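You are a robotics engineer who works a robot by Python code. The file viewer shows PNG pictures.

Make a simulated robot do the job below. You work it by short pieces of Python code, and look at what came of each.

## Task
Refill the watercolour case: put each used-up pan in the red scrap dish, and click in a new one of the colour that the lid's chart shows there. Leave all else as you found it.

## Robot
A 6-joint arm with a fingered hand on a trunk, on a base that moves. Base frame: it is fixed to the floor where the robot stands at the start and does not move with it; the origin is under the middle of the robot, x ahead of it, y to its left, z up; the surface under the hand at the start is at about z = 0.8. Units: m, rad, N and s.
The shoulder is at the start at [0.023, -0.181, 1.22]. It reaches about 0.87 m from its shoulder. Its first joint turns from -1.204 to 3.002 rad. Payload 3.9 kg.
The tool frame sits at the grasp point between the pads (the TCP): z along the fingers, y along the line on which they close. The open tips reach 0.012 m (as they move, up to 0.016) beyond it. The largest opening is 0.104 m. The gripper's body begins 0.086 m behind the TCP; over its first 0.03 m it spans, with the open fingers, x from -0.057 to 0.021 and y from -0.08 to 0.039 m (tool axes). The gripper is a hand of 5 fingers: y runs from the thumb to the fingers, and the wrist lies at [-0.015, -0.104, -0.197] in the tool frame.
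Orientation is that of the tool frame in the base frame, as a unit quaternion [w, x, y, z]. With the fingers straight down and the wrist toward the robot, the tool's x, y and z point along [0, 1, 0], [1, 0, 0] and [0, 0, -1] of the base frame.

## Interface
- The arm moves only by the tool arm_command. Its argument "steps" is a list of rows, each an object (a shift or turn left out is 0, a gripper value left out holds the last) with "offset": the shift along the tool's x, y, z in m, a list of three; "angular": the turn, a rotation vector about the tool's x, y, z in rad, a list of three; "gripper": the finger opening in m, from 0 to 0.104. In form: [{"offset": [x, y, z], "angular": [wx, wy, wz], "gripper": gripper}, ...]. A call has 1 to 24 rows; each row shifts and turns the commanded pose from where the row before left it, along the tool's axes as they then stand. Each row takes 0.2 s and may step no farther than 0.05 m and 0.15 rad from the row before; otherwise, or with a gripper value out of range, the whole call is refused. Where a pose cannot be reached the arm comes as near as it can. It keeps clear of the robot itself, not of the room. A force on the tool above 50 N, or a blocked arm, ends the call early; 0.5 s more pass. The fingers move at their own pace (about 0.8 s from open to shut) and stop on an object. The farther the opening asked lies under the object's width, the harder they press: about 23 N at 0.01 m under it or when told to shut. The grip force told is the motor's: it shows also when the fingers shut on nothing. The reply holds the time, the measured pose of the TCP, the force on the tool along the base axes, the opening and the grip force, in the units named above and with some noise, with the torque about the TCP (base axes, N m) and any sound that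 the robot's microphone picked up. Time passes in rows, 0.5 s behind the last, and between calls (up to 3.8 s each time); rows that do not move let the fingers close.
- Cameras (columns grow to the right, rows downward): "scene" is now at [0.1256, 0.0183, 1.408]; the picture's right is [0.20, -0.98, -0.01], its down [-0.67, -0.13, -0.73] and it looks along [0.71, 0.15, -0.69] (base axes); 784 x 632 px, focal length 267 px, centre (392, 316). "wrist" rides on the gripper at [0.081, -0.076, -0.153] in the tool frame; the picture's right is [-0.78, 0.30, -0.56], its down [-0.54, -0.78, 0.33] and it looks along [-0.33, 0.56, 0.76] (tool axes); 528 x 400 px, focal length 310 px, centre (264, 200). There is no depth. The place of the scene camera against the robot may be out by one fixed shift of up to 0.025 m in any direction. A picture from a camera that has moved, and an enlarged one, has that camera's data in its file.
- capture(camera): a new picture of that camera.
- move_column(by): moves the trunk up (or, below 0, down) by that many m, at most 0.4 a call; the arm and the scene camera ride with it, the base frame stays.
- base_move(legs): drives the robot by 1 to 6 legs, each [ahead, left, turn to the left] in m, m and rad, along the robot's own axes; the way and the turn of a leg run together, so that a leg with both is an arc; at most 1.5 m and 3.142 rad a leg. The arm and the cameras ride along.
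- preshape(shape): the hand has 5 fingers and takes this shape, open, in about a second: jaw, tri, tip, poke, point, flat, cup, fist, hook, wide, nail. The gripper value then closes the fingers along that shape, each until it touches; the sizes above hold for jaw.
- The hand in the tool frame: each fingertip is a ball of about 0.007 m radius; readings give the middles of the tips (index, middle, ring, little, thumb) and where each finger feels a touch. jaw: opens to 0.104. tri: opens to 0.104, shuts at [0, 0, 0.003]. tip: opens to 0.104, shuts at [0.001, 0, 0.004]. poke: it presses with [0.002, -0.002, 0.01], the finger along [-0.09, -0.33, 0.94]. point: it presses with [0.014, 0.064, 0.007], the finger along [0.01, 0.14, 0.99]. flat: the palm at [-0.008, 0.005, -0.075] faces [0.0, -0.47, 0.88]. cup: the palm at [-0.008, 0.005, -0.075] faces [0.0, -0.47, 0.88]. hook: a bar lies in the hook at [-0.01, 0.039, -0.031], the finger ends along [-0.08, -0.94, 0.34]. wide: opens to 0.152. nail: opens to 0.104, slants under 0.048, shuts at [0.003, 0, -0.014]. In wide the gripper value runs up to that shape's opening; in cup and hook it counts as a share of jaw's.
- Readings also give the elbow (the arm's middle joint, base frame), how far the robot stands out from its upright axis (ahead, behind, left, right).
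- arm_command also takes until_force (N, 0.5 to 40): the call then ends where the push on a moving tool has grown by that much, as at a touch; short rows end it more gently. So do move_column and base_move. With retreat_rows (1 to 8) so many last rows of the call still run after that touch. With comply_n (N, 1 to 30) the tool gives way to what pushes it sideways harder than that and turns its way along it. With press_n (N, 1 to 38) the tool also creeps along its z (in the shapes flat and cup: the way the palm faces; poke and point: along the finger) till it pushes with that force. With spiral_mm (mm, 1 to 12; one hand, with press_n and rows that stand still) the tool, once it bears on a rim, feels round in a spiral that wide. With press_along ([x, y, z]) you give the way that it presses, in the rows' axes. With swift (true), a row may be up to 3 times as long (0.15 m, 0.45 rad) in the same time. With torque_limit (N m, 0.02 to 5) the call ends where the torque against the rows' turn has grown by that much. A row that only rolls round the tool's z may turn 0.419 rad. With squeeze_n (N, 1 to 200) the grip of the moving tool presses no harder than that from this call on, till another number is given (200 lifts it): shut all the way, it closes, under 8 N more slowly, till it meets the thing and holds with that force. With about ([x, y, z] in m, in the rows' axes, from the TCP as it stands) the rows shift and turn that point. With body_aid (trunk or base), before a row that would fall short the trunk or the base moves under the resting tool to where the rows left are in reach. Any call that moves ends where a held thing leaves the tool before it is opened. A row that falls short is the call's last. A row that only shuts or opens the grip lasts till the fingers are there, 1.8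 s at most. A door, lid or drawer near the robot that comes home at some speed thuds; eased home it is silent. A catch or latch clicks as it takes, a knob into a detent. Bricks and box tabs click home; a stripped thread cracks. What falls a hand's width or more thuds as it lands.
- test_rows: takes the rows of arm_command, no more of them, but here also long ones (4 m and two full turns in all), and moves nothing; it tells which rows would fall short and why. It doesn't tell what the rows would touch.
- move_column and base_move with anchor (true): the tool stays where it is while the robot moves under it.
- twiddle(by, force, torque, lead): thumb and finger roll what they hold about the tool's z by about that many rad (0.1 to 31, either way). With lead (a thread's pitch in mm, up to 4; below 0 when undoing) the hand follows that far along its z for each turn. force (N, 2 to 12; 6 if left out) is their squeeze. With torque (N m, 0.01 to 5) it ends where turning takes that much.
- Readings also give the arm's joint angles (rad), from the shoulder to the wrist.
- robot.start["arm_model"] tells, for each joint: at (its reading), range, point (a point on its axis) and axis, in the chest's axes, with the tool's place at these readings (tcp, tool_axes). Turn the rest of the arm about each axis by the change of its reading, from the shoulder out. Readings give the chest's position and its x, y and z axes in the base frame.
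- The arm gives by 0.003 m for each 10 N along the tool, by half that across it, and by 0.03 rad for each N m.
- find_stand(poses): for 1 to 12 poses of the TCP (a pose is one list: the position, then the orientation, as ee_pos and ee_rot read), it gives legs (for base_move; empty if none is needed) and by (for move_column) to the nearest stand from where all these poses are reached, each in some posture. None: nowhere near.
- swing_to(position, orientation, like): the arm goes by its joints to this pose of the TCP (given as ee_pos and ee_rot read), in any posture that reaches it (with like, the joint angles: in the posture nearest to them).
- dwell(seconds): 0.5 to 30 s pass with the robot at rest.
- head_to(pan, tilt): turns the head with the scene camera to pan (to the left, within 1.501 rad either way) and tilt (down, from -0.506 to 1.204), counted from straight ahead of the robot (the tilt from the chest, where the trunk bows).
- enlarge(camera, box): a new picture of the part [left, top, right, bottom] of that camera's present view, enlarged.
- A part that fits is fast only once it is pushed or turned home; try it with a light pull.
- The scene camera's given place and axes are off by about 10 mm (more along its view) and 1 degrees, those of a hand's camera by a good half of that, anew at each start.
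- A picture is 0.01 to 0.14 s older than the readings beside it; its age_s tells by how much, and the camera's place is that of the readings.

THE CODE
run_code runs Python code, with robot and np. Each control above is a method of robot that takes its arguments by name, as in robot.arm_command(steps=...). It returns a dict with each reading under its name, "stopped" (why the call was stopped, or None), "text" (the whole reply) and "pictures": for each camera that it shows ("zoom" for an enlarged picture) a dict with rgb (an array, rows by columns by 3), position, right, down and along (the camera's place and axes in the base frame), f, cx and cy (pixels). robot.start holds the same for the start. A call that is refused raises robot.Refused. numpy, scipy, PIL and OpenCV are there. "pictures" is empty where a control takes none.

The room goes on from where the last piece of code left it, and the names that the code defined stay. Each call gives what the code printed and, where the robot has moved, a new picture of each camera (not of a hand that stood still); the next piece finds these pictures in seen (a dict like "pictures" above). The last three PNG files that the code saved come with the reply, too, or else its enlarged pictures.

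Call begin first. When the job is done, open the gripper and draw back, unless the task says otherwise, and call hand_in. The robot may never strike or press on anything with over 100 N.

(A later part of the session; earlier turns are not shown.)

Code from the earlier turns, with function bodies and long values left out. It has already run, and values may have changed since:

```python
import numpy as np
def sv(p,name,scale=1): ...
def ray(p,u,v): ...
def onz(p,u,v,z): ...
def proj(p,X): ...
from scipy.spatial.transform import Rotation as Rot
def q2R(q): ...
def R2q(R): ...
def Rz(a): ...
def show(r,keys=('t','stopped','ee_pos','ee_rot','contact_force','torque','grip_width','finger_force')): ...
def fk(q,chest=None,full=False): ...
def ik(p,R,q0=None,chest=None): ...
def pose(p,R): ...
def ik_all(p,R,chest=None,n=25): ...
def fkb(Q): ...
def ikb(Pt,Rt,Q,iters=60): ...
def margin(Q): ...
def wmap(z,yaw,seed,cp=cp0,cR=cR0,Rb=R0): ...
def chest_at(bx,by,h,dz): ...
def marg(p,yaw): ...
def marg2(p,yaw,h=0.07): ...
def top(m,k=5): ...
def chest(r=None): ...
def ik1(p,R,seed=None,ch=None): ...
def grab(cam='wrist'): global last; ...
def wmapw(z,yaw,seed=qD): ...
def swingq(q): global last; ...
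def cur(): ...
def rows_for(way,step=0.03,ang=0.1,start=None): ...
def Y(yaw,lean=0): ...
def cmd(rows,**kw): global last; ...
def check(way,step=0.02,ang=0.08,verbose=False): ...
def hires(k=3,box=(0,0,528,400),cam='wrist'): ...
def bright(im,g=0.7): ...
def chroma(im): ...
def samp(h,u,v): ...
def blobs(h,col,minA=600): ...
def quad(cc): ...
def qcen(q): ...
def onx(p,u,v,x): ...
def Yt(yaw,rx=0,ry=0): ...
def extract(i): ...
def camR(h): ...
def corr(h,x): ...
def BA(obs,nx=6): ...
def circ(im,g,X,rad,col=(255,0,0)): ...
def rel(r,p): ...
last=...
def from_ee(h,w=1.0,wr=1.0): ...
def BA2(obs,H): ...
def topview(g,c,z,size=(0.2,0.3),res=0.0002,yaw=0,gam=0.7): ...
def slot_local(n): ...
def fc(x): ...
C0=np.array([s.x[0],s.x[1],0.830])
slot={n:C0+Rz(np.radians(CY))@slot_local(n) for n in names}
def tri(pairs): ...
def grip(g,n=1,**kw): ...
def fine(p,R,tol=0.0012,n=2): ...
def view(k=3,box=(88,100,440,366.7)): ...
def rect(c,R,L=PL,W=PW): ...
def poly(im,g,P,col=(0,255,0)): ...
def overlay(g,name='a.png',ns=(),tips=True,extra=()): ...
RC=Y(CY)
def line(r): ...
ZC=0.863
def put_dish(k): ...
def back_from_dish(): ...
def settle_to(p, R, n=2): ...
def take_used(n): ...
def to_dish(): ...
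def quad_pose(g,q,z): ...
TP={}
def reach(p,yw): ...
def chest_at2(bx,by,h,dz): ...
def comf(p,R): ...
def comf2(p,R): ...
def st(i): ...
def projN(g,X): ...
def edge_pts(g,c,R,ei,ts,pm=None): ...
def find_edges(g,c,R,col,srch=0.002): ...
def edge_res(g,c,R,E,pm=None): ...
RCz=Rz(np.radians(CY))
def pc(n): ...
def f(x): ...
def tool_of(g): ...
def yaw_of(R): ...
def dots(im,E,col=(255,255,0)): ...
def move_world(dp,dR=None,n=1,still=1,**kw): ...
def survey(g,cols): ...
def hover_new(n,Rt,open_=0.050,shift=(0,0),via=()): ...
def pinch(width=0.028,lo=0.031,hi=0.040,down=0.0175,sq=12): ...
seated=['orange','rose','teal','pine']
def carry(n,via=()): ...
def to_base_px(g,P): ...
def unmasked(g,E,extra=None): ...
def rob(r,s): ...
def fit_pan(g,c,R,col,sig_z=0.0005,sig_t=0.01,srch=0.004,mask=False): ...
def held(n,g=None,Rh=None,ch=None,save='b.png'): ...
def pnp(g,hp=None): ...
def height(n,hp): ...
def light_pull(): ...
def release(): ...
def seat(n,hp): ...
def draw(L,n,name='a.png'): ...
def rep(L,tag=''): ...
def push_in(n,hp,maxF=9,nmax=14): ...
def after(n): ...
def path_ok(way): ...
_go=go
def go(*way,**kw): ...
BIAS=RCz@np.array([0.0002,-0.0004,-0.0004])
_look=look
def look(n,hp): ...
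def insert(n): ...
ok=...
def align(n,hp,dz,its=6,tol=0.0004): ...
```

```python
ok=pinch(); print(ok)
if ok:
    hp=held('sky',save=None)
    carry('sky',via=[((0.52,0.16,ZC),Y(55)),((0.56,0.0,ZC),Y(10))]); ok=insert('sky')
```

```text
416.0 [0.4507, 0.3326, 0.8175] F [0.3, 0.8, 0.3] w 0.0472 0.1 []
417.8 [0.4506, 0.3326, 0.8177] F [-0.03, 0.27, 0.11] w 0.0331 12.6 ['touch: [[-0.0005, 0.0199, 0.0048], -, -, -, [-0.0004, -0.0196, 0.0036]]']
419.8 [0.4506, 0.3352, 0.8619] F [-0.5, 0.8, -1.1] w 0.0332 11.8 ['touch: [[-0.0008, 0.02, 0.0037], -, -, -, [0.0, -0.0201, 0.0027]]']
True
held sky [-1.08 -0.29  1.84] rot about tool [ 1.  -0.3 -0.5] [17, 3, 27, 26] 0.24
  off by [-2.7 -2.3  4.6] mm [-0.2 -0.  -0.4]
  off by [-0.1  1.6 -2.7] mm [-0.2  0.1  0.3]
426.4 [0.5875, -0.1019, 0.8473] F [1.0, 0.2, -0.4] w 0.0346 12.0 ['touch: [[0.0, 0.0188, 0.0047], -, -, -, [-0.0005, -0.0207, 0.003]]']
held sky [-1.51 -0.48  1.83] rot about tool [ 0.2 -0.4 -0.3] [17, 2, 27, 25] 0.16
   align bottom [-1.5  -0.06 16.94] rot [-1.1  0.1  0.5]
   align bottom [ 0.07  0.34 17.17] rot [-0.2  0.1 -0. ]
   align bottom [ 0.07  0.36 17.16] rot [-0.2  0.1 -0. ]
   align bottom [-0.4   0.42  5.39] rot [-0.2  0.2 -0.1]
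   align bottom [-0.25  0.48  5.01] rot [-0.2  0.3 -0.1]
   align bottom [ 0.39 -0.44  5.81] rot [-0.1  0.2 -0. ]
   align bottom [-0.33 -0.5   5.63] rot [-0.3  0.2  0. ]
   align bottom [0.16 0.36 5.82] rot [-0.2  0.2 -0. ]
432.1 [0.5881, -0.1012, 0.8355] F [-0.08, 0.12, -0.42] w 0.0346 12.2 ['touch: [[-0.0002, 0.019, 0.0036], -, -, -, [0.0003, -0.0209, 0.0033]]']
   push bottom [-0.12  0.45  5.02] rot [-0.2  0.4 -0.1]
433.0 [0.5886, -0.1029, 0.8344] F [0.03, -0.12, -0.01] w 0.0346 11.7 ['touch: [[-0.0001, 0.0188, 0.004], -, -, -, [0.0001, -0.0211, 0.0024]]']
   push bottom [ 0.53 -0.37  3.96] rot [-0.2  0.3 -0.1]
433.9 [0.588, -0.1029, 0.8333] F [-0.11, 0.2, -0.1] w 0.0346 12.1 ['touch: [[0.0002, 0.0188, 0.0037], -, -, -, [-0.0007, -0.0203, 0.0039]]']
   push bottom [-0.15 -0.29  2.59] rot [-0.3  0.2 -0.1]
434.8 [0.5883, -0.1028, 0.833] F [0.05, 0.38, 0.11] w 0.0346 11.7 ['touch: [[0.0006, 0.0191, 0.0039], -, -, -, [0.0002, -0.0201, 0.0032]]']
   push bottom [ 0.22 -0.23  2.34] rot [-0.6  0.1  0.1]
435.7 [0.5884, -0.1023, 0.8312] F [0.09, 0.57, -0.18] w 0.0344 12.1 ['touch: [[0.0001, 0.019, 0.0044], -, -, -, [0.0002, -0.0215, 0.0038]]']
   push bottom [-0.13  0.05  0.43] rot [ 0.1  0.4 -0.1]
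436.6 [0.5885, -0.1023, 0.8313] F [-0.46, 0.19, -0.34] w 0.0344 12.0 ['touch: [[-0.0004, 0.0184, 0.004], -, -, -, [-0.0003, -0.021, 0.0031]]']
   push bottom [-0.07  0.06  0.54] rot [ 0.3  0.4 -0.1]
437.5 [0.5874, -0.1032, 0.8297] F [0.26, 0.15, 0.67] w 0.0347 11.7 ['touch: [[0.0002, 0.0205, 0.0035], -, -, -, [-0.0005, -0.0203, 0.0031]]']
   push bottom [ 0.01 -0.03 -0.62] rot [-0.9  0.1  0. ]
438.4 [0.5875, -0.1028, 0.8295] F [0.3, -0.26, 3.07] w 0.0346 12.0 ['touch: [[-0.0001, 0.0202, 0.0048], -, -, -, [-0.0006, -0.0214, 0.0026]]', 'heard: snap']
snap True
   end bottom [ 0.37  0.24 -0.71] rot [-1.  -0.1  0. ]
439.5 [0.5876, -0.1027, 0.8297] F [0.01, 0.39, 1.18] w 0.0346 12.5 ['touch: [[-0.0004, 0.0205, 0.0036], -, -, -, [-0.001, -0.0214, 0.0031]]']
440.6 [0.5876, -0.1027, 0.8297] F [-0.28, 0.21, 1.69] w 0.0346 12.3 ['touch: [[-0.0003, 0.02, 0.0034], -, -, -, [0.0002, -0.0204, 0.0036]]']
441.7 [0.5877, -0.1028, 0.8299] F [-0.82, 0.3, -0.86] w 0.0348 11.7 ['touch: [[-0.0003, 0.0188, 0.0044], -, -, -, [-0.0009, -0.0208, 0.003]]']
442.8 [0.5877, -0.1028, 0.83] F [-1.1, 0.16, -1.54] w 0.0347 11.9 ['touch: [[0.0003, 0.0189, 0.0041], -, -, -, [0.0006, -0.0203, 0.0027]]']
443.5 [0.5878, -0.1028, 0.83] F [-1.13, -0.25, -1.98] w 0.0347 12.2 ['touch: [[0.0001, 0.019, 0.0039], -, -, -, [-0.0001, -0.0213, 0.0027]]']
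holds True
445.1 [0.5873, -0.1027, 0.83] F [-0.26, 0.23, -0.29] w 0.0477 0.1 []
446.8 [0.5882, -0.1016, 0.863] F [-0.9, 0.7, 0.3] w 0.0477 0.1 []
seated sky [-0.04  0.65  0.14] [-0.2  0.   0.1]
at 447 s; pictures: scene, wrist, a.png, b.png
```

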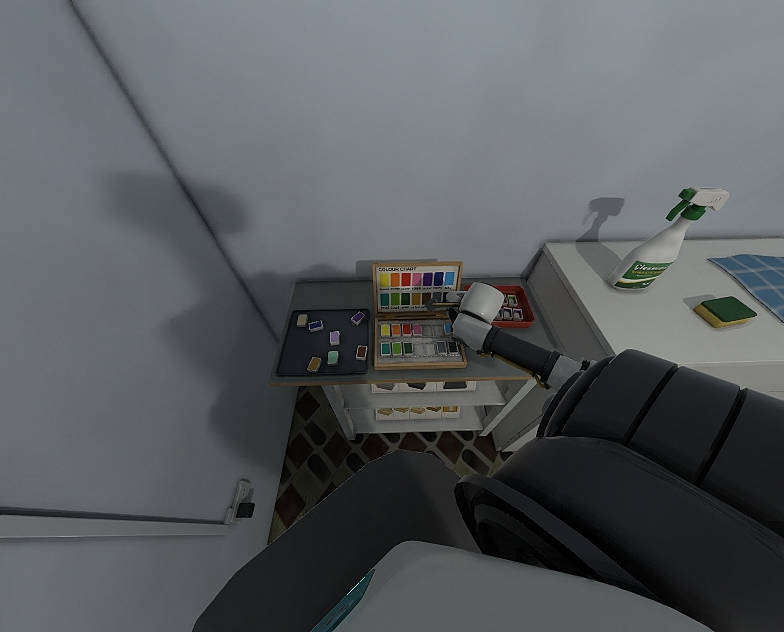

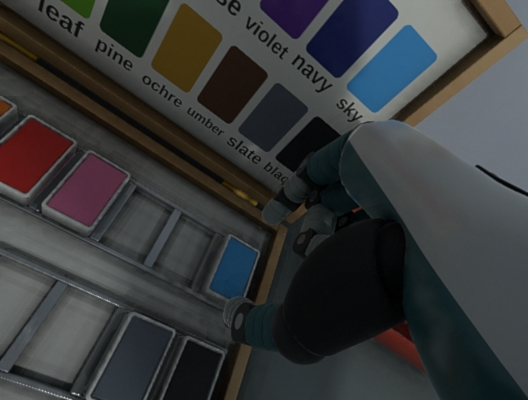

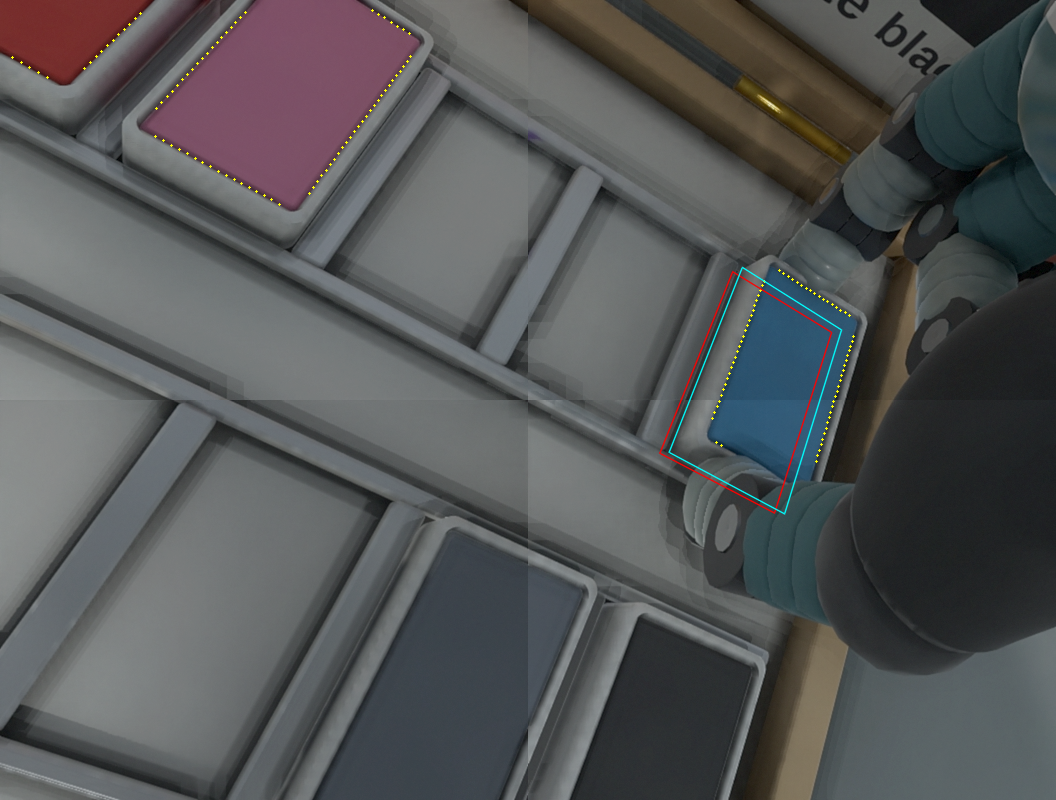

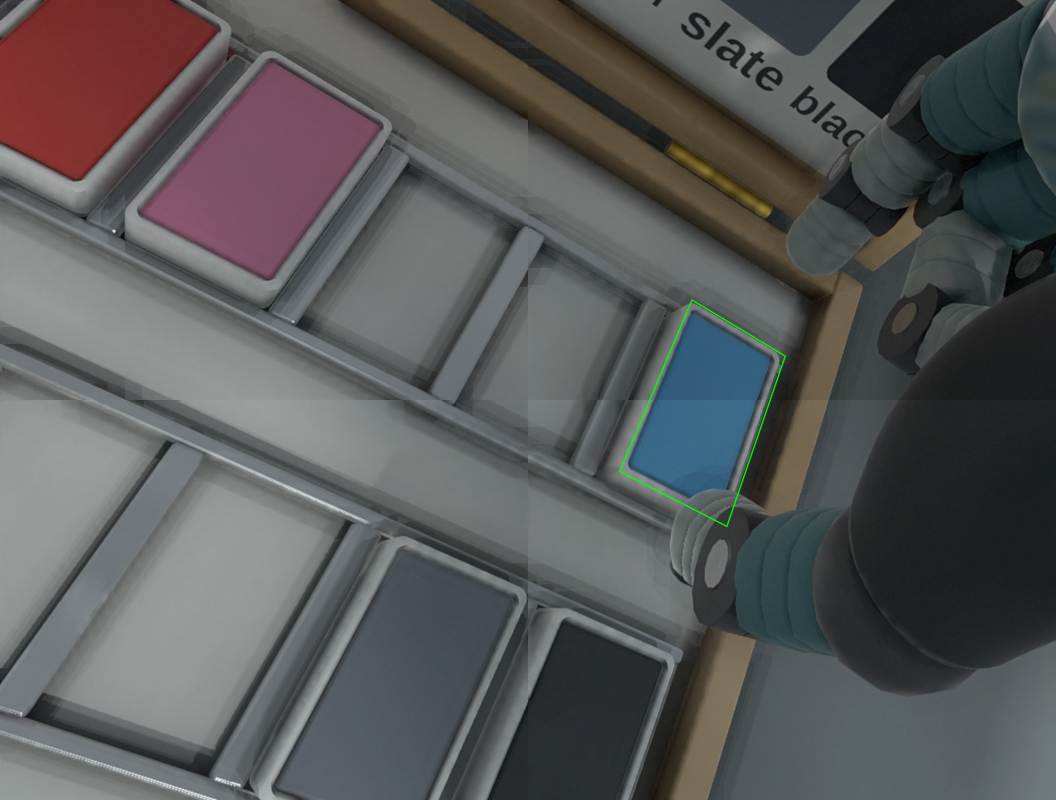

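```python
go(((0.555,0.0,ZC),Y(10)),((0.555,0.183,ZC),Y(30)))
def reach2(p,R,name):
    way=[((p[0],p[1],ZC),R),((p[0],p[1],0.816),R)]
    q,e,P=ik1((p[0],p[1],0.817),R); print(name,q.round(2),round(e,3),end=' '); print(path_ok(way))
SP=(0.555,0.183)
reach2(TP['navy'][0],Y(20.1),'navyN')
reach2(TP['ochre'][0],Y(80.7),'ochreN')
reach2(TP['umber'][0],Y(87.3),'umberN')
for l in [0,10,15]: reach2(TP['umber'][0],Yt(-2.7,0,l),'umber lean %d'%l)
for l in [-15,-20,-25,-30]: reach2(TP['violet'][0],Yt(52.7,0,l),'violetN lean %d'%l)
for y in [-5,5,15,85,95,105]: reach2(SP,Y(y),'spot %d'%y)
for y in [5,15,95,105]: reach2(SP,Yt(y,0,-25),'spot lean %d'%y)
# clearance of the hand's box to the lid
def lid_clear(p,R):
    xs,ys,zs=np.meshgrid(np.linspace(-0.058,0.024,12),np.linspace(-0.06,0.045,12),np.linspace(-0.035,-0.13,12))
    P=np.c_[xs.ravel(),ys.ravel(),zs.ravel()]
    sph=[(np.array([-0.015,-0.104,-0.197]),0.075),(np.array([-0.015,-0.06,-0.14]),0.045),(np.array([0.081,-0.076,-0.153]),0.035)]
    def d(W):
        Lc=(W-C0)@RCz; X,Yl,Z=Lc[:,0],Lc[:,1],W[:,2]
        a=np.radians(18); u=(X-0.102)*np.cos(a)-(Z-0.8745)*np.sin(a); v=(X-0.102)*np.sin(a)+(Z-0.8745)*np.cos(a)
        return np.linalg.norm(np.c_[np.maximum(0,np.maximum(-u,u-0.02)),np.maximum(0,np.abs(Yl)-0.128),np.maximum(0,v-0.125)],axis=1)
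    return [round(float(d(np.array(p)+P@R.T).min()),3)]+[round(float(d((np.array(p)+R@c)[None])[0]-r),3) for c,r in sph]
pv=np.r_[TP['violet'][0][:2],0.818]
for l in [0,-15,-20,-25,-30]: print(l,'narrow',lid_clear(pv,Yt(52.7,0,l)),'long',lid_clear(pv,Yt(-37.3,0,l)))
print('slot',lid_clear(slot['violet'],RC))
```

```text
navyN [ 0.58 -0.14  0.    0.79 -0.48 -0.81  0.62] 0.0 True
ochreN [ 0.25 -0.11  0.    1.46  0.32 -1.22 -0.75] 0.0 True
umberN [ 0.14  0.27  0.    1.59  0.75 -1.28 -0.86] 0.0 True
umber lean 0 [ 0.06 -0.14  0.    1.52 -0.61 -1.12  0.86] 0.0 would fall short: row 4, 5, 6, 7 (row 4: the arm would meet the robot's body; short by 0.007 m and 0.07 rad; another posture of the arm reaches the last pose; with body_aid the robot looks for a place from which the rows are in reach)
False
umber lean 10 [-0.01 -0.09  0.    1.61 -0.45 -1.03  0.89] 0.0 would fall short: row 5, 6, 7, 8, 9 (row 5: the arm would meet the robot's body; short by 0.005 m and 0.035 rad; the last pose is in reach with the trunk moved by -0.25 m; with body_aid the robot looks for a place from which the rows are in reach)
False
umber lean 15 [-0.04 -0.06  0.    1.64 -0.37 -0.97  0.92] 0.0 would fall short: row 5, 6, 7 (row 5: the arm would meet the robot's body; short by 0.004 m and 0.035 rad; the last pose is in reach with the trunk moved by -0.2 m; with body_aid the robot looks for a place from which the rows are in reach)
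False
violetN lean -15 [ 0.36  0.1   0.    1.2   0.04 -0.87 -0.33] 0.0 True
violetN lean -20 [ 0.35  0.07  0.    1.19 -0.09 -0.83 -0.31] 0.0 True
violetN lean -25 [ 0.33  0.04  0.    1.17 -0.23 -0.78 -0.27] 0.0 True
violetN lean -30 [ 0.32  0.01  0.    1.14 -0.38 -0.73 -0.22] 0.0 True
spot -5 [ 0.26 -0.1   0.    1.27 -0.61 -1.11  0.95] 0.0 True
spot 5 [ 0.22 -0.08  0.    1.34 -0.49 -1.05  0.74] 0.0 True
spot 15 [ 0.2  -0.04  0.    1.39 -0.35 -1.01  0.53] 0.0 True
spot 85 [ 0.34  0.24  0.    1.32  0.72 -1.24 -0.91] 0.0 True
spot 95 [ 0.4   0.25  0.    1.24  0.8  -1.33 -1.09] 0.0 True
spot 105 [ 0.47  0.25  0.    1.13  0.84 -1.41 -1.28] 0.0 True
spot lean 5 [ 0.39 -0.17  0.    0.98 -0.93 -1.19  0.79] 0.0 would fall short: row 7 (row 7: the arm would meet the robot's body; short by 0.001 m and 0.087 rad; another posture of the arm reaches the last pose; with body_aid the robot looks for a place from which the rows are in reach)
False
spot lean 15 [ 0.32 -0.16  0.    1.09 -0.88 -1.08  0.6 ] 0.0 would fall short: row 6 (row 6: the arm would meet the robot's body; short by 0.0 m and 0.087 rad; another posture of the arm reaches the last pose; with body_aid the robot looks for a place from which the rows are in reach)
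False
spot lean 95 [ 0.15  0.16  0.    1.54  0.53 -1.01 -1.2 ] 0.0 True
spot lean 105 [ 0.18  0.22  0.    1.51  0.7  -1.09 -1.39] 0.0 True
0 narrow [0.0, 0.03, 0.015, 0.116] long [0.0, 0.1, 0.074, 0.135]
-15 narrow [0.0, 0.066, 0.044, 0.143] long [0.0, 0.106, 0.081, 0.158]
-20 narrow [0.001, 0.077, 0.054, 0.149] long [0.0, 0.111, 0.086, 0.166]
-25 narrow [0.006, 0.089, 0.064, 0.155] long [0.0, 0.117, 0.091, 0.173]
-30 narrow [0.01, 0.099, 0.073, 0.16] long [0.0, 0.123, 0.096, 0.179]
slot [0.02, 0.137, 0.107, 0.136]
at 450 s; pictures: scene, wrist
```

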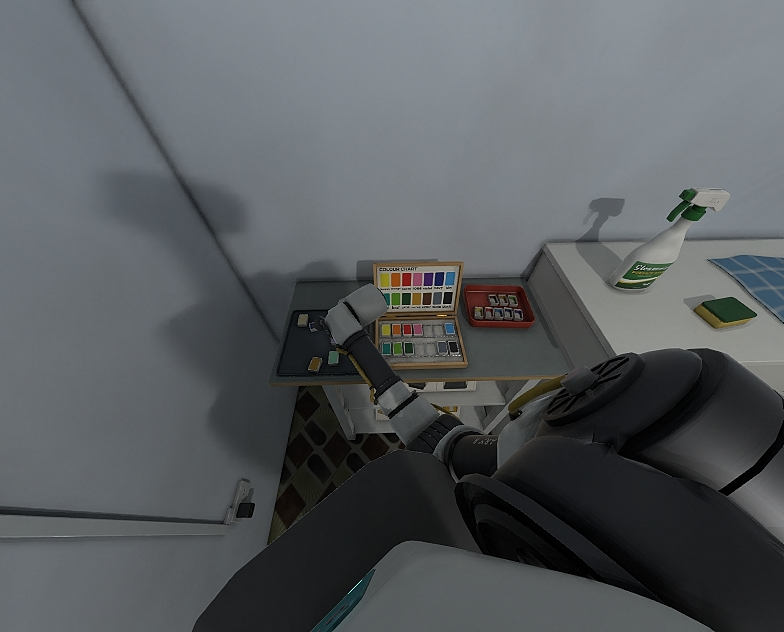

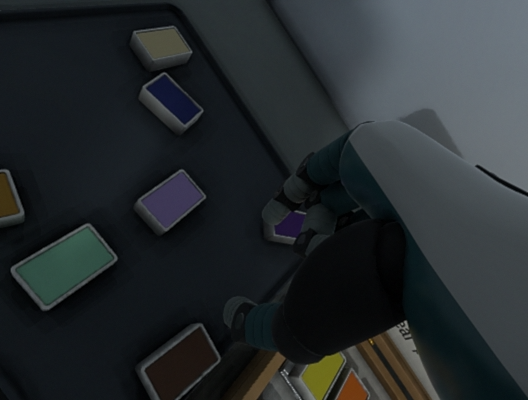

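```python
SP=(0.558,0.187)
ft=hover_new('navy',Y(20.1),0.036); print(last['fingertips'],last['joint angles'])
```

```text
off by [1.5 1.7 0.2] mm [ 0.2  0.3 -0.1]
  off by [-1.6 -0.9 -3.2] mm [-0.3  0.  -0.1]
navy pan [0.5917 0.3065 0.8167] -69.7 88 0.09 corr [0.7 1.5 2.3] [0.3 0.1 0.4]
navy pan [0.5922 0.3072 0.8167] -69.7 82 0.11 corr [-0.6 -0.4  0.1] [-0.3  0.1 -0.2]
[[-0.0002, 0.024, 0.0042], [-0.0086, -0.0038, -0.0469], [-0.0249, -0.0074, -0.0556], [-0.0356, -0.0073, -0.0616], [0.0001, -0.0256, 0.0035]] [0.564, -0.145, 0.0, 0.901, -0.45, -0.89, 0.559]
at 454 s; pictures: scene, wrist, a.png
```

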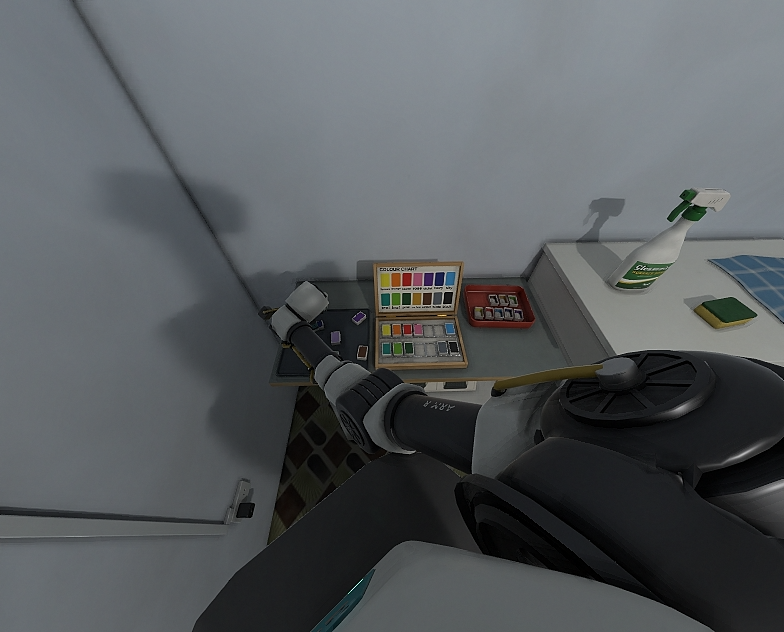

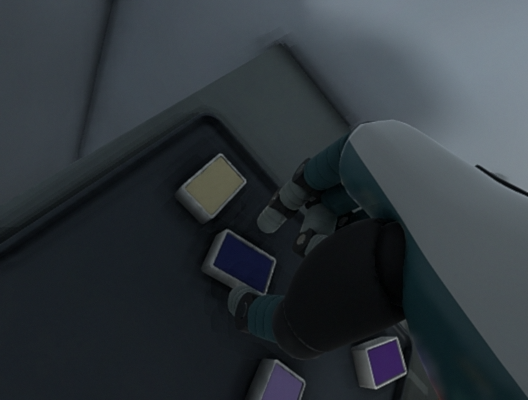

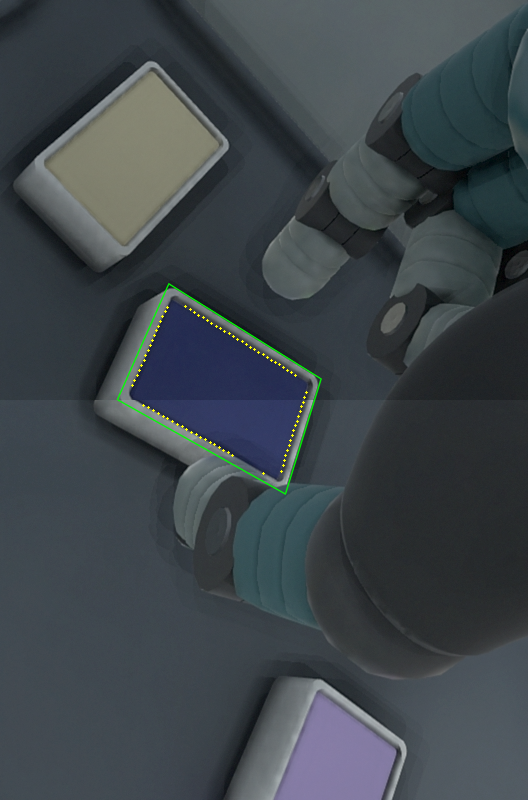

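```python
def turn_at_spot(n,R,via=(),yaw=5):
    go(*via,((SP[0],SP[1],ZC),R)); go(((SP[0],SP[1],0.830),R),step=0.012); settle_to((SP[0],SP[1],0.830),R,1)
    r=move_world([0,0,-0.018],n=9,still=0,until_force=2); line(r)
    r=cmd([{'gripper':0.036},{}]); line(r)
    move_world([0,0,0.016],n=3,still=0); r=move_world([0,0,0.028],n=2); line(r)
    go(((SP[0],SP[1]-0.03,ZC),Y(25)))
    g=view(3,(0,66,352,333)); s=survey(g,[n]); overlay(g,'b.png',tips=False)
    if n in s: TP[n]=s[n]
    return n in s
ok=pinch(0.014,0.017,0.027,down=0.018); print(ok)
if ok:
    ok=turn_at_spot('navy',Y(95))
    if ok: ft=hover_new('navy',Y(TP['navy'][1]),0.048)
```

```text
455.6 [0.5913, 0.3075, 0.8179] F [0.9, 0.9, -0.9] w 0.0342 0.1 []
457.2 [0.5913, 0.3076, 0.8182] F [-0.06, -0.07, 0.08] w 0.023 11.9 ['touch: [[-0.0004, 0.0139, 0.0038], -, -, -, [-0.0009, -0.0123, 0.0037]]']
459.2 [0.5922, 0.3071, 0.8633] F [0.2, 0.0, -1.1] w 0.023 12.0 ['touch: [[0.0004, 0.0125, 0.0035], -, -, -, [-0.0002, -0.0121, 0.0023]]']
True
  off by [ 1.1 -2.   1.1] mm [0.1 0.1 0. ]
  off by [-2.   2.8 -1.2] mm [-0.1 -0.1  0. ]
STOPPED: stopped in row 8: the force on the tool changed by as much as was asked; the commanded pose now lies on the row's line, as far along as the tool got
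465.9 [0.5598, 0.185, 0.8205] F [0.5, 0.3, 0.4] w 0.0225 12.6 ['touch: [[0.0012, 0.0139, 0.0038], -, -, -, [0.0013, -0.0123, 0.0034]]']
467.4 [0.5596, 0.1868, 0.8182] F [0.01, -0.13, 0.13] w 0.0377 0.0 []
469.6 [0.5598, 0.1849, 0.8625] F [0.4, 0.3, -0.5] w 0.0371 0.1 []
navy [0.5604 0.1868 0.817 ] 4.4 was [0.5928 0.3063 0.8182] -69.9
  off by [ 1.6  1.4 -0.1] mm [-0.1  0.1 -0.3]
navy pan [0.5607 0.1867 0.8167] 4.3 88 0.11 corr [1.5 1.  0.1] [ 0.1  0.1 -0.4]
navy pan [0.56   0.1872 0.8167] 4.4 85 0.1 corr [-0.7 -0.2  0.5] [0.  0.  0.1]
navy pan [0.5599 0.1861 0.817 ] 4.5 88 0.08 corr [ 1.4  0.3 -0.1] [0.1 0.  0.2]
navy pan [0.5603 0.1864 0.8173] 4.4 87 0.09 corr [-0.3 -0.5 -0.4] [ 0.   0.  -0.3]
at 478 s; pictures: scene, wrist, b.png, a.png
```

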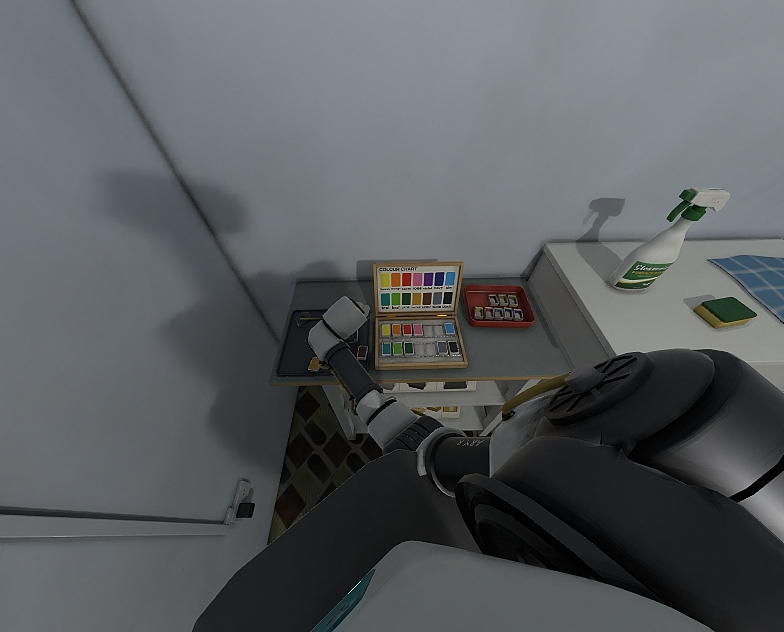

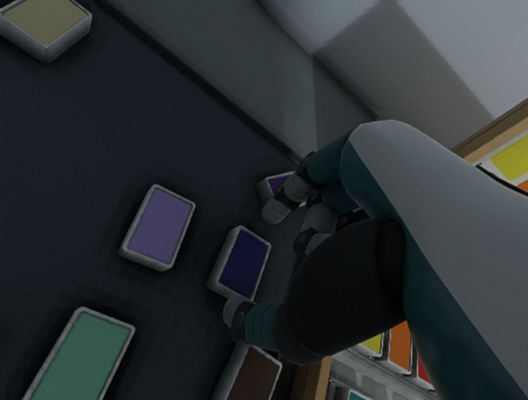

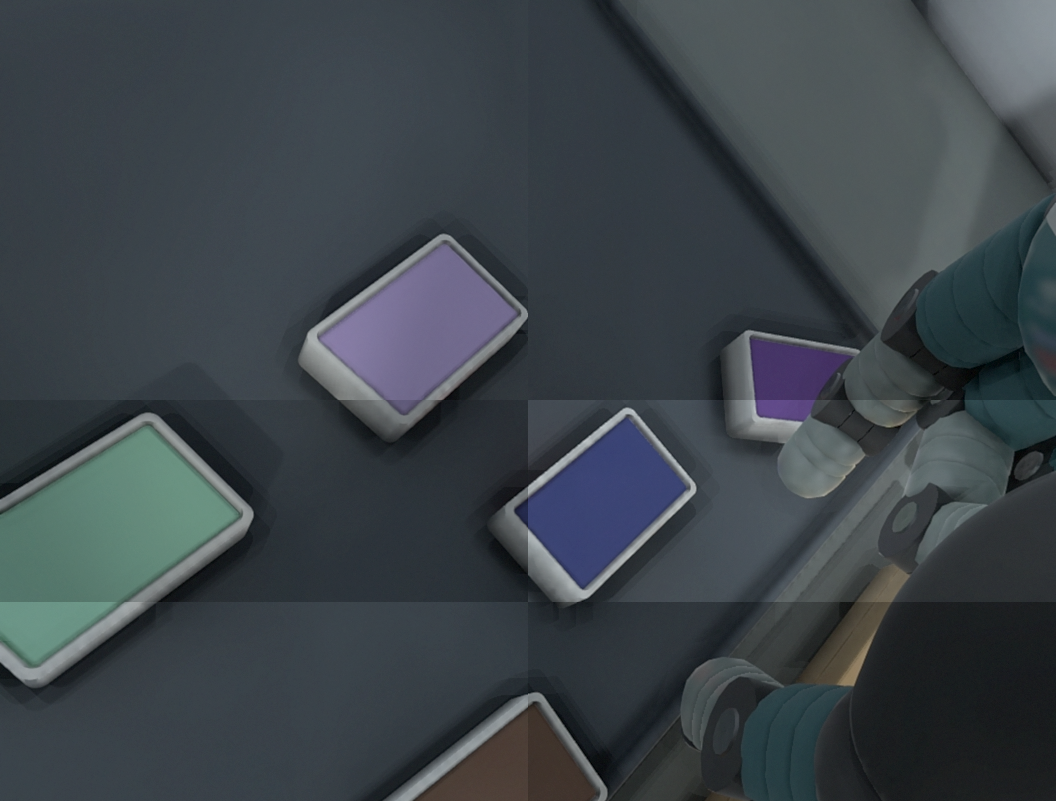

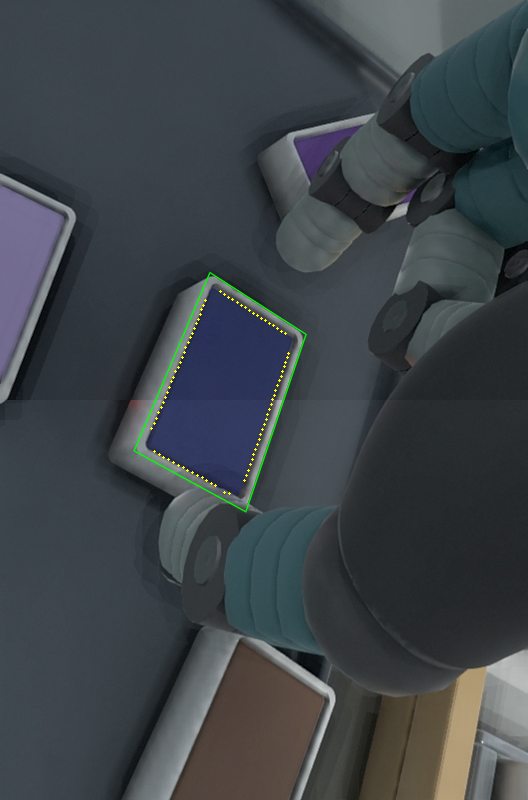

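```python
seated.remove('sky')
slot['navy']=slot['navy']+RCz@[0,0.0003,0]; slot['violet']=slot['violet']+RCz@[0,0.0002,0]; slot['umber']=slot['umber']+RCz@[0,0.0002,0]
ok=pinch(); print(ok)
if ok:
    hp=held('navy',save=None)
    carry('navy',via=[((0.56,0.0,ZC),Y(4))]); ok=insert('navy')
```

```text
479.0 [0.5609, 0.1863, 0.8177] F [-0.2, 0.3, -0.1] w 0.0468 0.0 []
480.6 [0.5609, 0.1863, 0.8177] F [0.08, -0.27, -0.09] w 0.0343 11.6 ['touch: [[0.0005, 0.0194, 0.0039], -, -, -, [0.0004, -0.0208, 0.0033]]']
482.5 [0.5609, 0.1877, 0.8624] F [0.2, -0.4, -0.2] w 0.0343 12.2 ['touch: [[0.0002, 0.0189, 0.004], -, -, -, [0.0001, -0.0216, 0.0028]]']
True
held navy [ 0.21 -0.68  2.09] rot about tool [0.8 0.6 0.4] [17, 4, 27, 26] 0.3
  off by [-2.9 -2.2  2.1] mm [ 0.1  0.1 -0.2]
485.8 [0.5859, -0.0696, 0.8492] F [0.5, -0.4, -0.3] w 0.0343 11.7 ['touch: [[0.0005, 0.0202, 0.0035], -, -, -, [0.0006, -0.0206, 0.0031]]']
held navy [ 0.05 -0.68  2.16] rot about tool [1.1 0.4 0.5] [17, 4, 27, 26] 0.47
   align bottom [-0.18  1.81 18.31] rot [-0.1  0.9 -0.8]
   align bottom [-0.11  0.73 16.92] rot [-0.1  0.4 -0.4]
   align bottom [-0.1   0.73 16.91] rot [-0.1  0.4 -0.4]
   align bottom [0.62 0.27 5.29] rot [-0.1  0.5 -0.4]
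   align bottom [0.73 0.19 5.64] rot [-0.1  0.5 -0.4]
   align bottom [0.94 0.24 5.81] rot [-0.1  0.5 -0.4]
   align bottom [ 0.24 -0.79  5.29] rot [-0.1  0.5 -0.4]
   align bottom [ 0.32 -0.71  5.34] rot [ 0.   0.4 -0.3]
   align bottom [-0.41  0.34  6.04] rot [-0.2  0.6 -0.4]
492.4 [0.5866, -0.071, 0.8346] F [0.23, -0.25, -0.39] w 0.0343 12.1 ['touch: [[-0.0005, 0.0193, 0.0038], -, -, -, [0.0003, -0.0206, 0.003]]']
   push bottom [0.11 0.5  4.47] rot [-0.1  0.4 -0.3]
493.5 [0.5867, -0.0709, 0.8329] F [0.0, 0.16, -0.07] w 0.0343 12.3 ['touch: [[0.0008, 0.0194, 0.004], -, -, -, [0.0001, -0.0216, 0.0032]]']
   push bottom [ 0.22 -0.29  3.14] rot [-0.1  0.4 -0.3]
494.4 [0.5857, -0.0716, 0.8332] F [-0.14, -0.24, -0.02] w 0.0343 11.6 ['touch: [[0.0002, 0.0194, 0.0034], -, -, -, [0.0001, -0.0214, 0.0024]]']
   push bottom [-0.4  -0.17  2.74] rot [-0.2  0.4 -0.4]
495.3 [0.586, -0.0722, 0.8316] F [0.23, 0.0, -0.25] w 0.0343 12.2 ['touch: [[0.0001, 0.019, 0.0042], -, -, -, [-0.0004, -0.0209, 0.0035]]']
   push bottom [ 0.01 -0.09  1.26] rot [-0.2  0.5 -0.4]
496.2 [0.5863, -0.0721, 0.8312] F [-0.45, 0.12, -0.22] w 0.0343 12.0 ['touch: [[0.0001, 0.0195, 0.0044], -, -, -, [0.0003, -0.021, 0.0028]]']
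   push bottom [ 0.14 -0.12  0.83] rot [-0.1  0.5 -0.3]
497.1 [0.5871, -0.0716, 0.8322] F [-0.83, -0.13, 0.06] w 0.0346 11.7 ['touch: [[-0.0007, 0.0186, 0.0037], -, -, -, [0.0002, -0.0208, 0.0028]]']
   push bottom [ 0.14 -0.12  0.58] rot [-0.2  0.5 -0.3]
498.0 [0.5867, -0.0716, 0.8317] F [0.62, -0.64, 2.11] w 0.0335 12.0 ['touch: [[0.0004, 0.0186, 0.0041], -, -, -, [0.0014, -0.0214, 0.0033]]', 'heard: snap']
498.9 [0.5862, -0.0726, 0.8307] F [1.45, -0.84, 4.64] w 0.0336 11.8 ['touch: [[0.0, 0.0197, 0.0042], -, -, -, [0.0009, -0.0215, 0.0025]]']
snap True
   end bottom [-0.11 -0.18 -0.27] rot [-0.7  0.2 -0.6]
500.0 [0.5861, -0.0726, 0.8309] F [1.06, -0.9, 3.43] w 0.0333 11.8 ['touch: [[0.0002, 0.0192, 0.0036], -, -, -, [0.0012, -0.0216, 0.0038]]']
501.1 [0.5863, -0.0727, 0.8311] F [0.02, -0.59, 1.74] w 0.0333 12.0 ['touch: [[-0.0002, 0.0192, 0.0038], -, -, -, [0.0013, -0.0211, 0.0035]]']
502.2 [0.586, -0.0727, 0.8311] F [1.32, -0.24, 1.18] w 0.0332 12.4 ['touch: [[0.0001, 0.0193, 0.0046], -, -, -, [0.0009, -0.0217, 0.0031]]']
503.3 [0.5862, -0.0719, 0.8297] F [0.09, -0.15, -0.65] w 0.0328 12.2 ['touch: [[-0.0001, 0.0194, 0.0037], -, -, -, [-0.0001, -0.0213, 0.0031]]']
504.4 [0.5863, -0.0717, 0.8297] F [-1.13, 0.05, -1.29] w 0.0335 12.1 ['touch: [[-0.0003, 0.0184, 0.0038], -, -, -, [-0.0001, -0.0211, 0.0019]]']
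505.1 [0.586, -0.0717, 0.8298] F [0.27, -0.85, -2.07] w 0.0335 12.5 ['touch: [[0.0005, 0.0189, 0.0044], -, -, -, [0.0002, -0.021, 0.0032]]']
holds True
506.7 [0.5861, -0.0715, 0.8301] F [0.13, -0.06, -0.57] w 0.0472 0.1 []
508.4 [0.587, -0.0713, 0.8657] F [0.8, 0.5, -0.6] w 0.0472 0.0 []
seated navy [ 0.03 -0.2  -0.34] [-0.1 -0.1 -0.3]
at 508 s; pictures: scene, wrist, a.png, b.png
```

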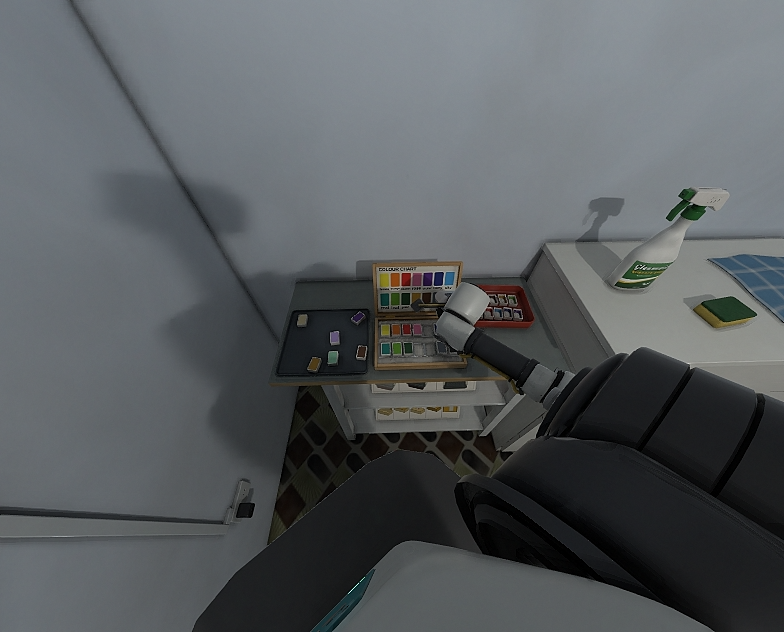

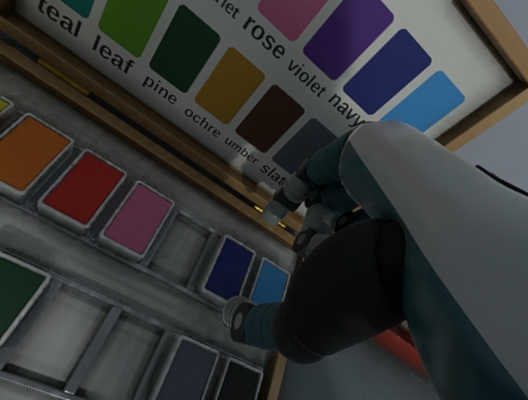

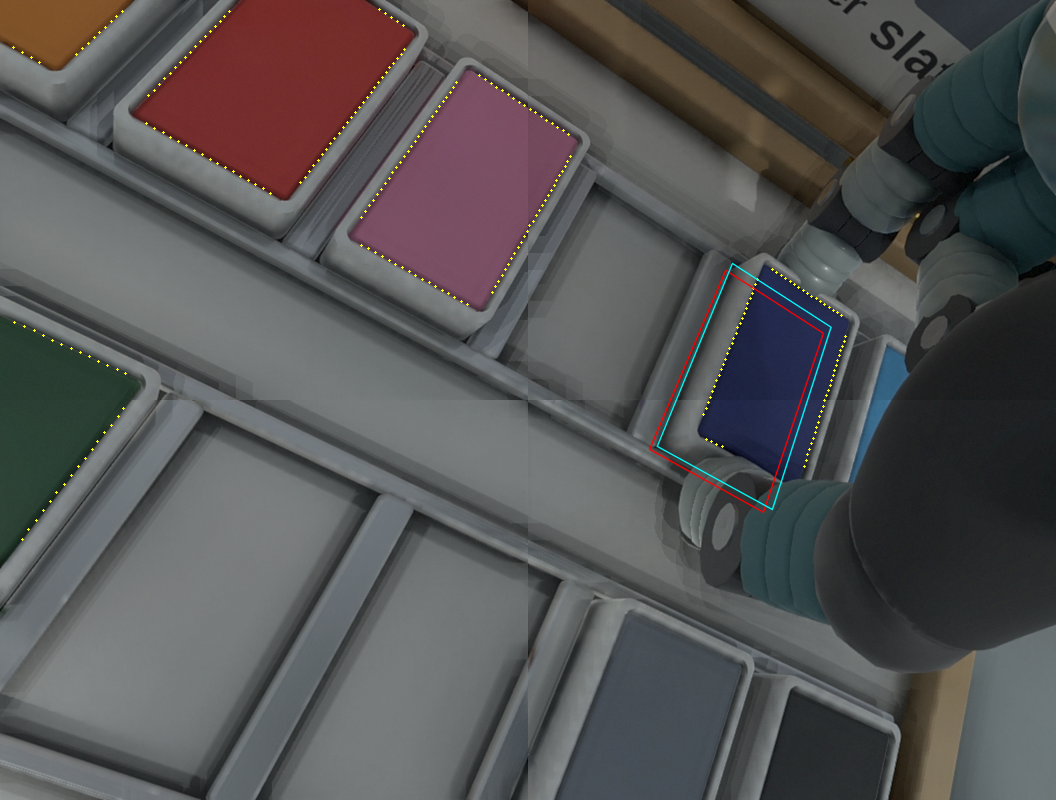

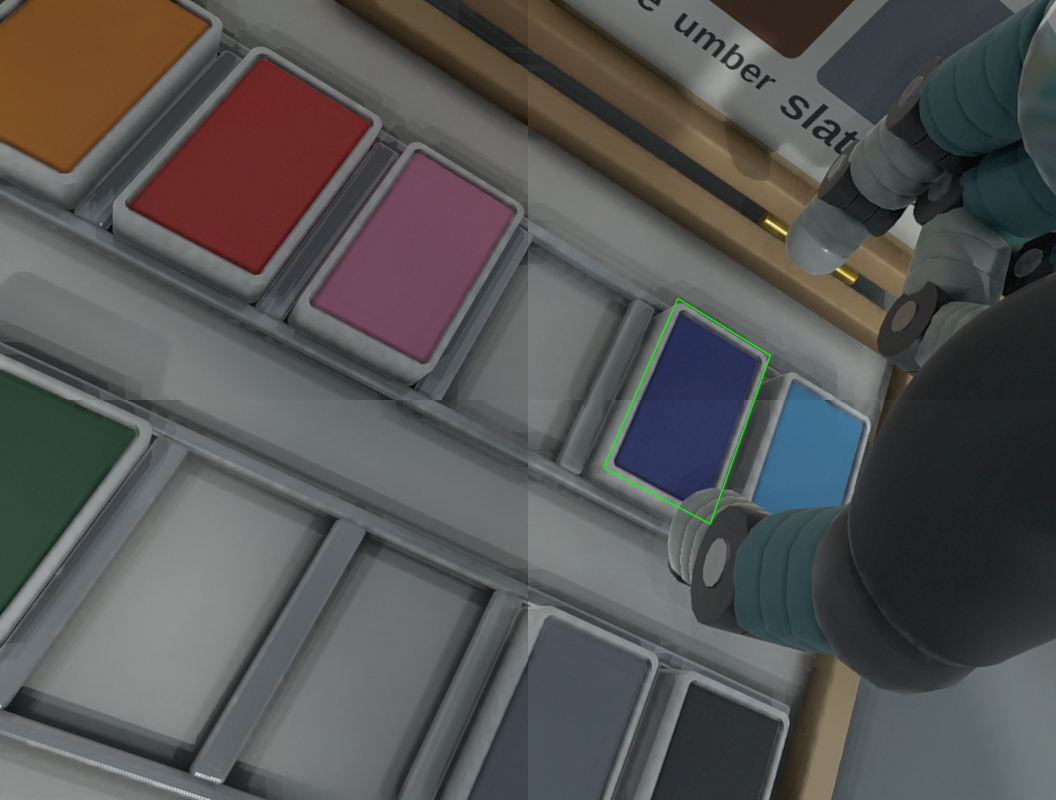

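```python
RV=Yt(52.7,0,-27); p=TP['violet'][0]
grip(0.033)
go(((0.555,0.05,ZC),Y(10)),((0.56,0.2,ZC),Y(45)),((0.59,0.215,ZC),RV))
print(lid_clear((p[0],p[1],ZC),RV),lid_clear((p[0],p[1],0.836),RV))
r=go(((p[0],p[1],0.85),RV),step=0.01,until_force=3); line(r)
r=robot.enlarge(camera='scene',box=[320,265,420,345]); sv(r['pictures']['zoom'],'c.png')
```

```text
[0.017, 0.107, 0.08, 0.17] [0.01, 0.098, 0.072, 0.162]
  off by [ 0.2 -2.  -1.5] mm [-0.1 -0.4  0.1]
516.8 [0.6297, 0.1761, 0.8485] F [-0.3, 0.1, 0.0] w 0.0339 0.0 []
at 517 s; pictures: scene, wrist, c.png
```

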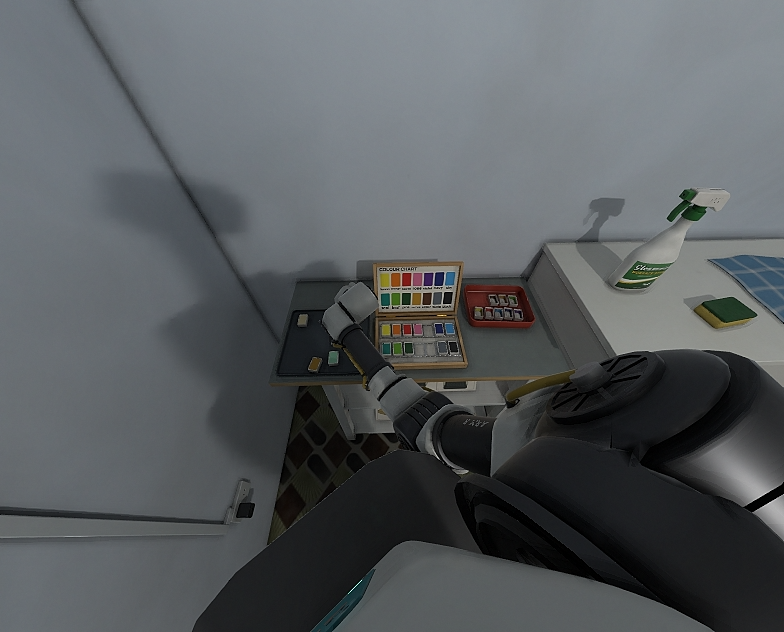

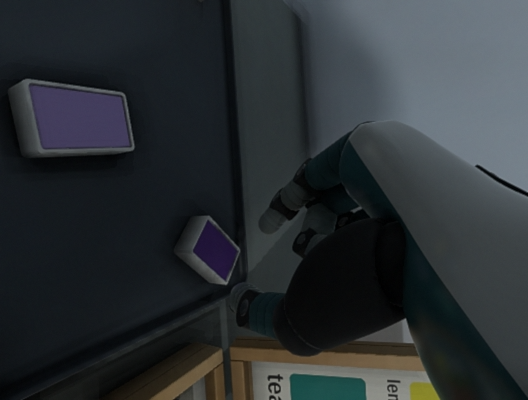

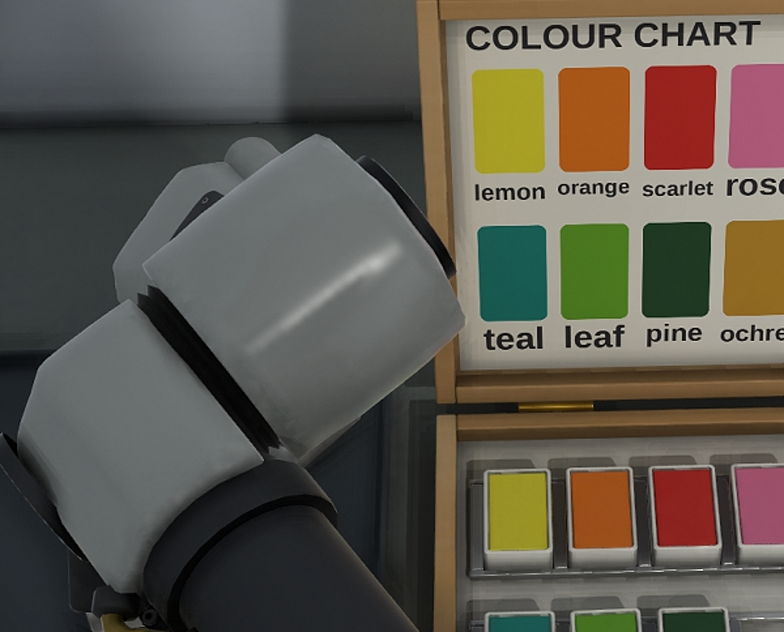

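```python
ft=hover_new('violet',RV,0.033,(0.0018,0.001)); print(last['fingertips'])
ok=ft is not None and pinch(0.014,0.017,0.027,down=0.0182); print(ok)
g=view(); overlay(g,'b.png')
```

```text
off by [-1.9  0.8  0.4] mm [ 0.5  0.1 -0. ]
violet pan [0.6297 0.1784 0.8169] -37.1 82 0.12 corr [-0.5 -1.3 -0.9] [-0.1 -0.3  0.1]
violet pan [0.629  0.1782 0.8168] -37.2 86 0.14 corr [-1.  -0.  -0.3] [0.4 0.1 0.1]
violet pan [0.6302 0.1778 0.8172] -37.2 84 0.09 corr [ 0.5 -0.1 -0.9] [-0.1  0.  -0. ]
violet pan [0.6296 0.1781 0.8165] -37.1 86 0.13 corr [-0.5  0.4  1. ] [-0.1  0.   0.1]
[[0.0003, 0.0227, 0.0038], [-0.0092, -0.0039, -0.0468], [-0.0254, -0.0075, -0.0558], [-0.036, -0.0085, -0.0624], [-0.0004, -0.0243, 0.0031]]
521.7 [0.6299, 0.1782, 0.8162] F [-0.2, -0.4, -0.1] w 0.0339 0.0 []
523.5 [0.6295, 0.1782, 0.8161] F [0.02, -0.12, 0.41] w 0.022 12.3 ['touch: [[0.0008, 0.0106, 0.0047], -, -, -, [-0.0003, -0.0153, 0.0029]]']
525.4 [0.6285, 0.1782, 0.8617] F [-0.7, -0.3, -0.2] w 0.0209 11.9 ['touch: [[0.0011, 0.0113, 0.0042], -, -, -, [-0.0005, -0.0149, 0.0034]]']
True
at 525 s; pictures: scene, wrist, a.png, b.png
```

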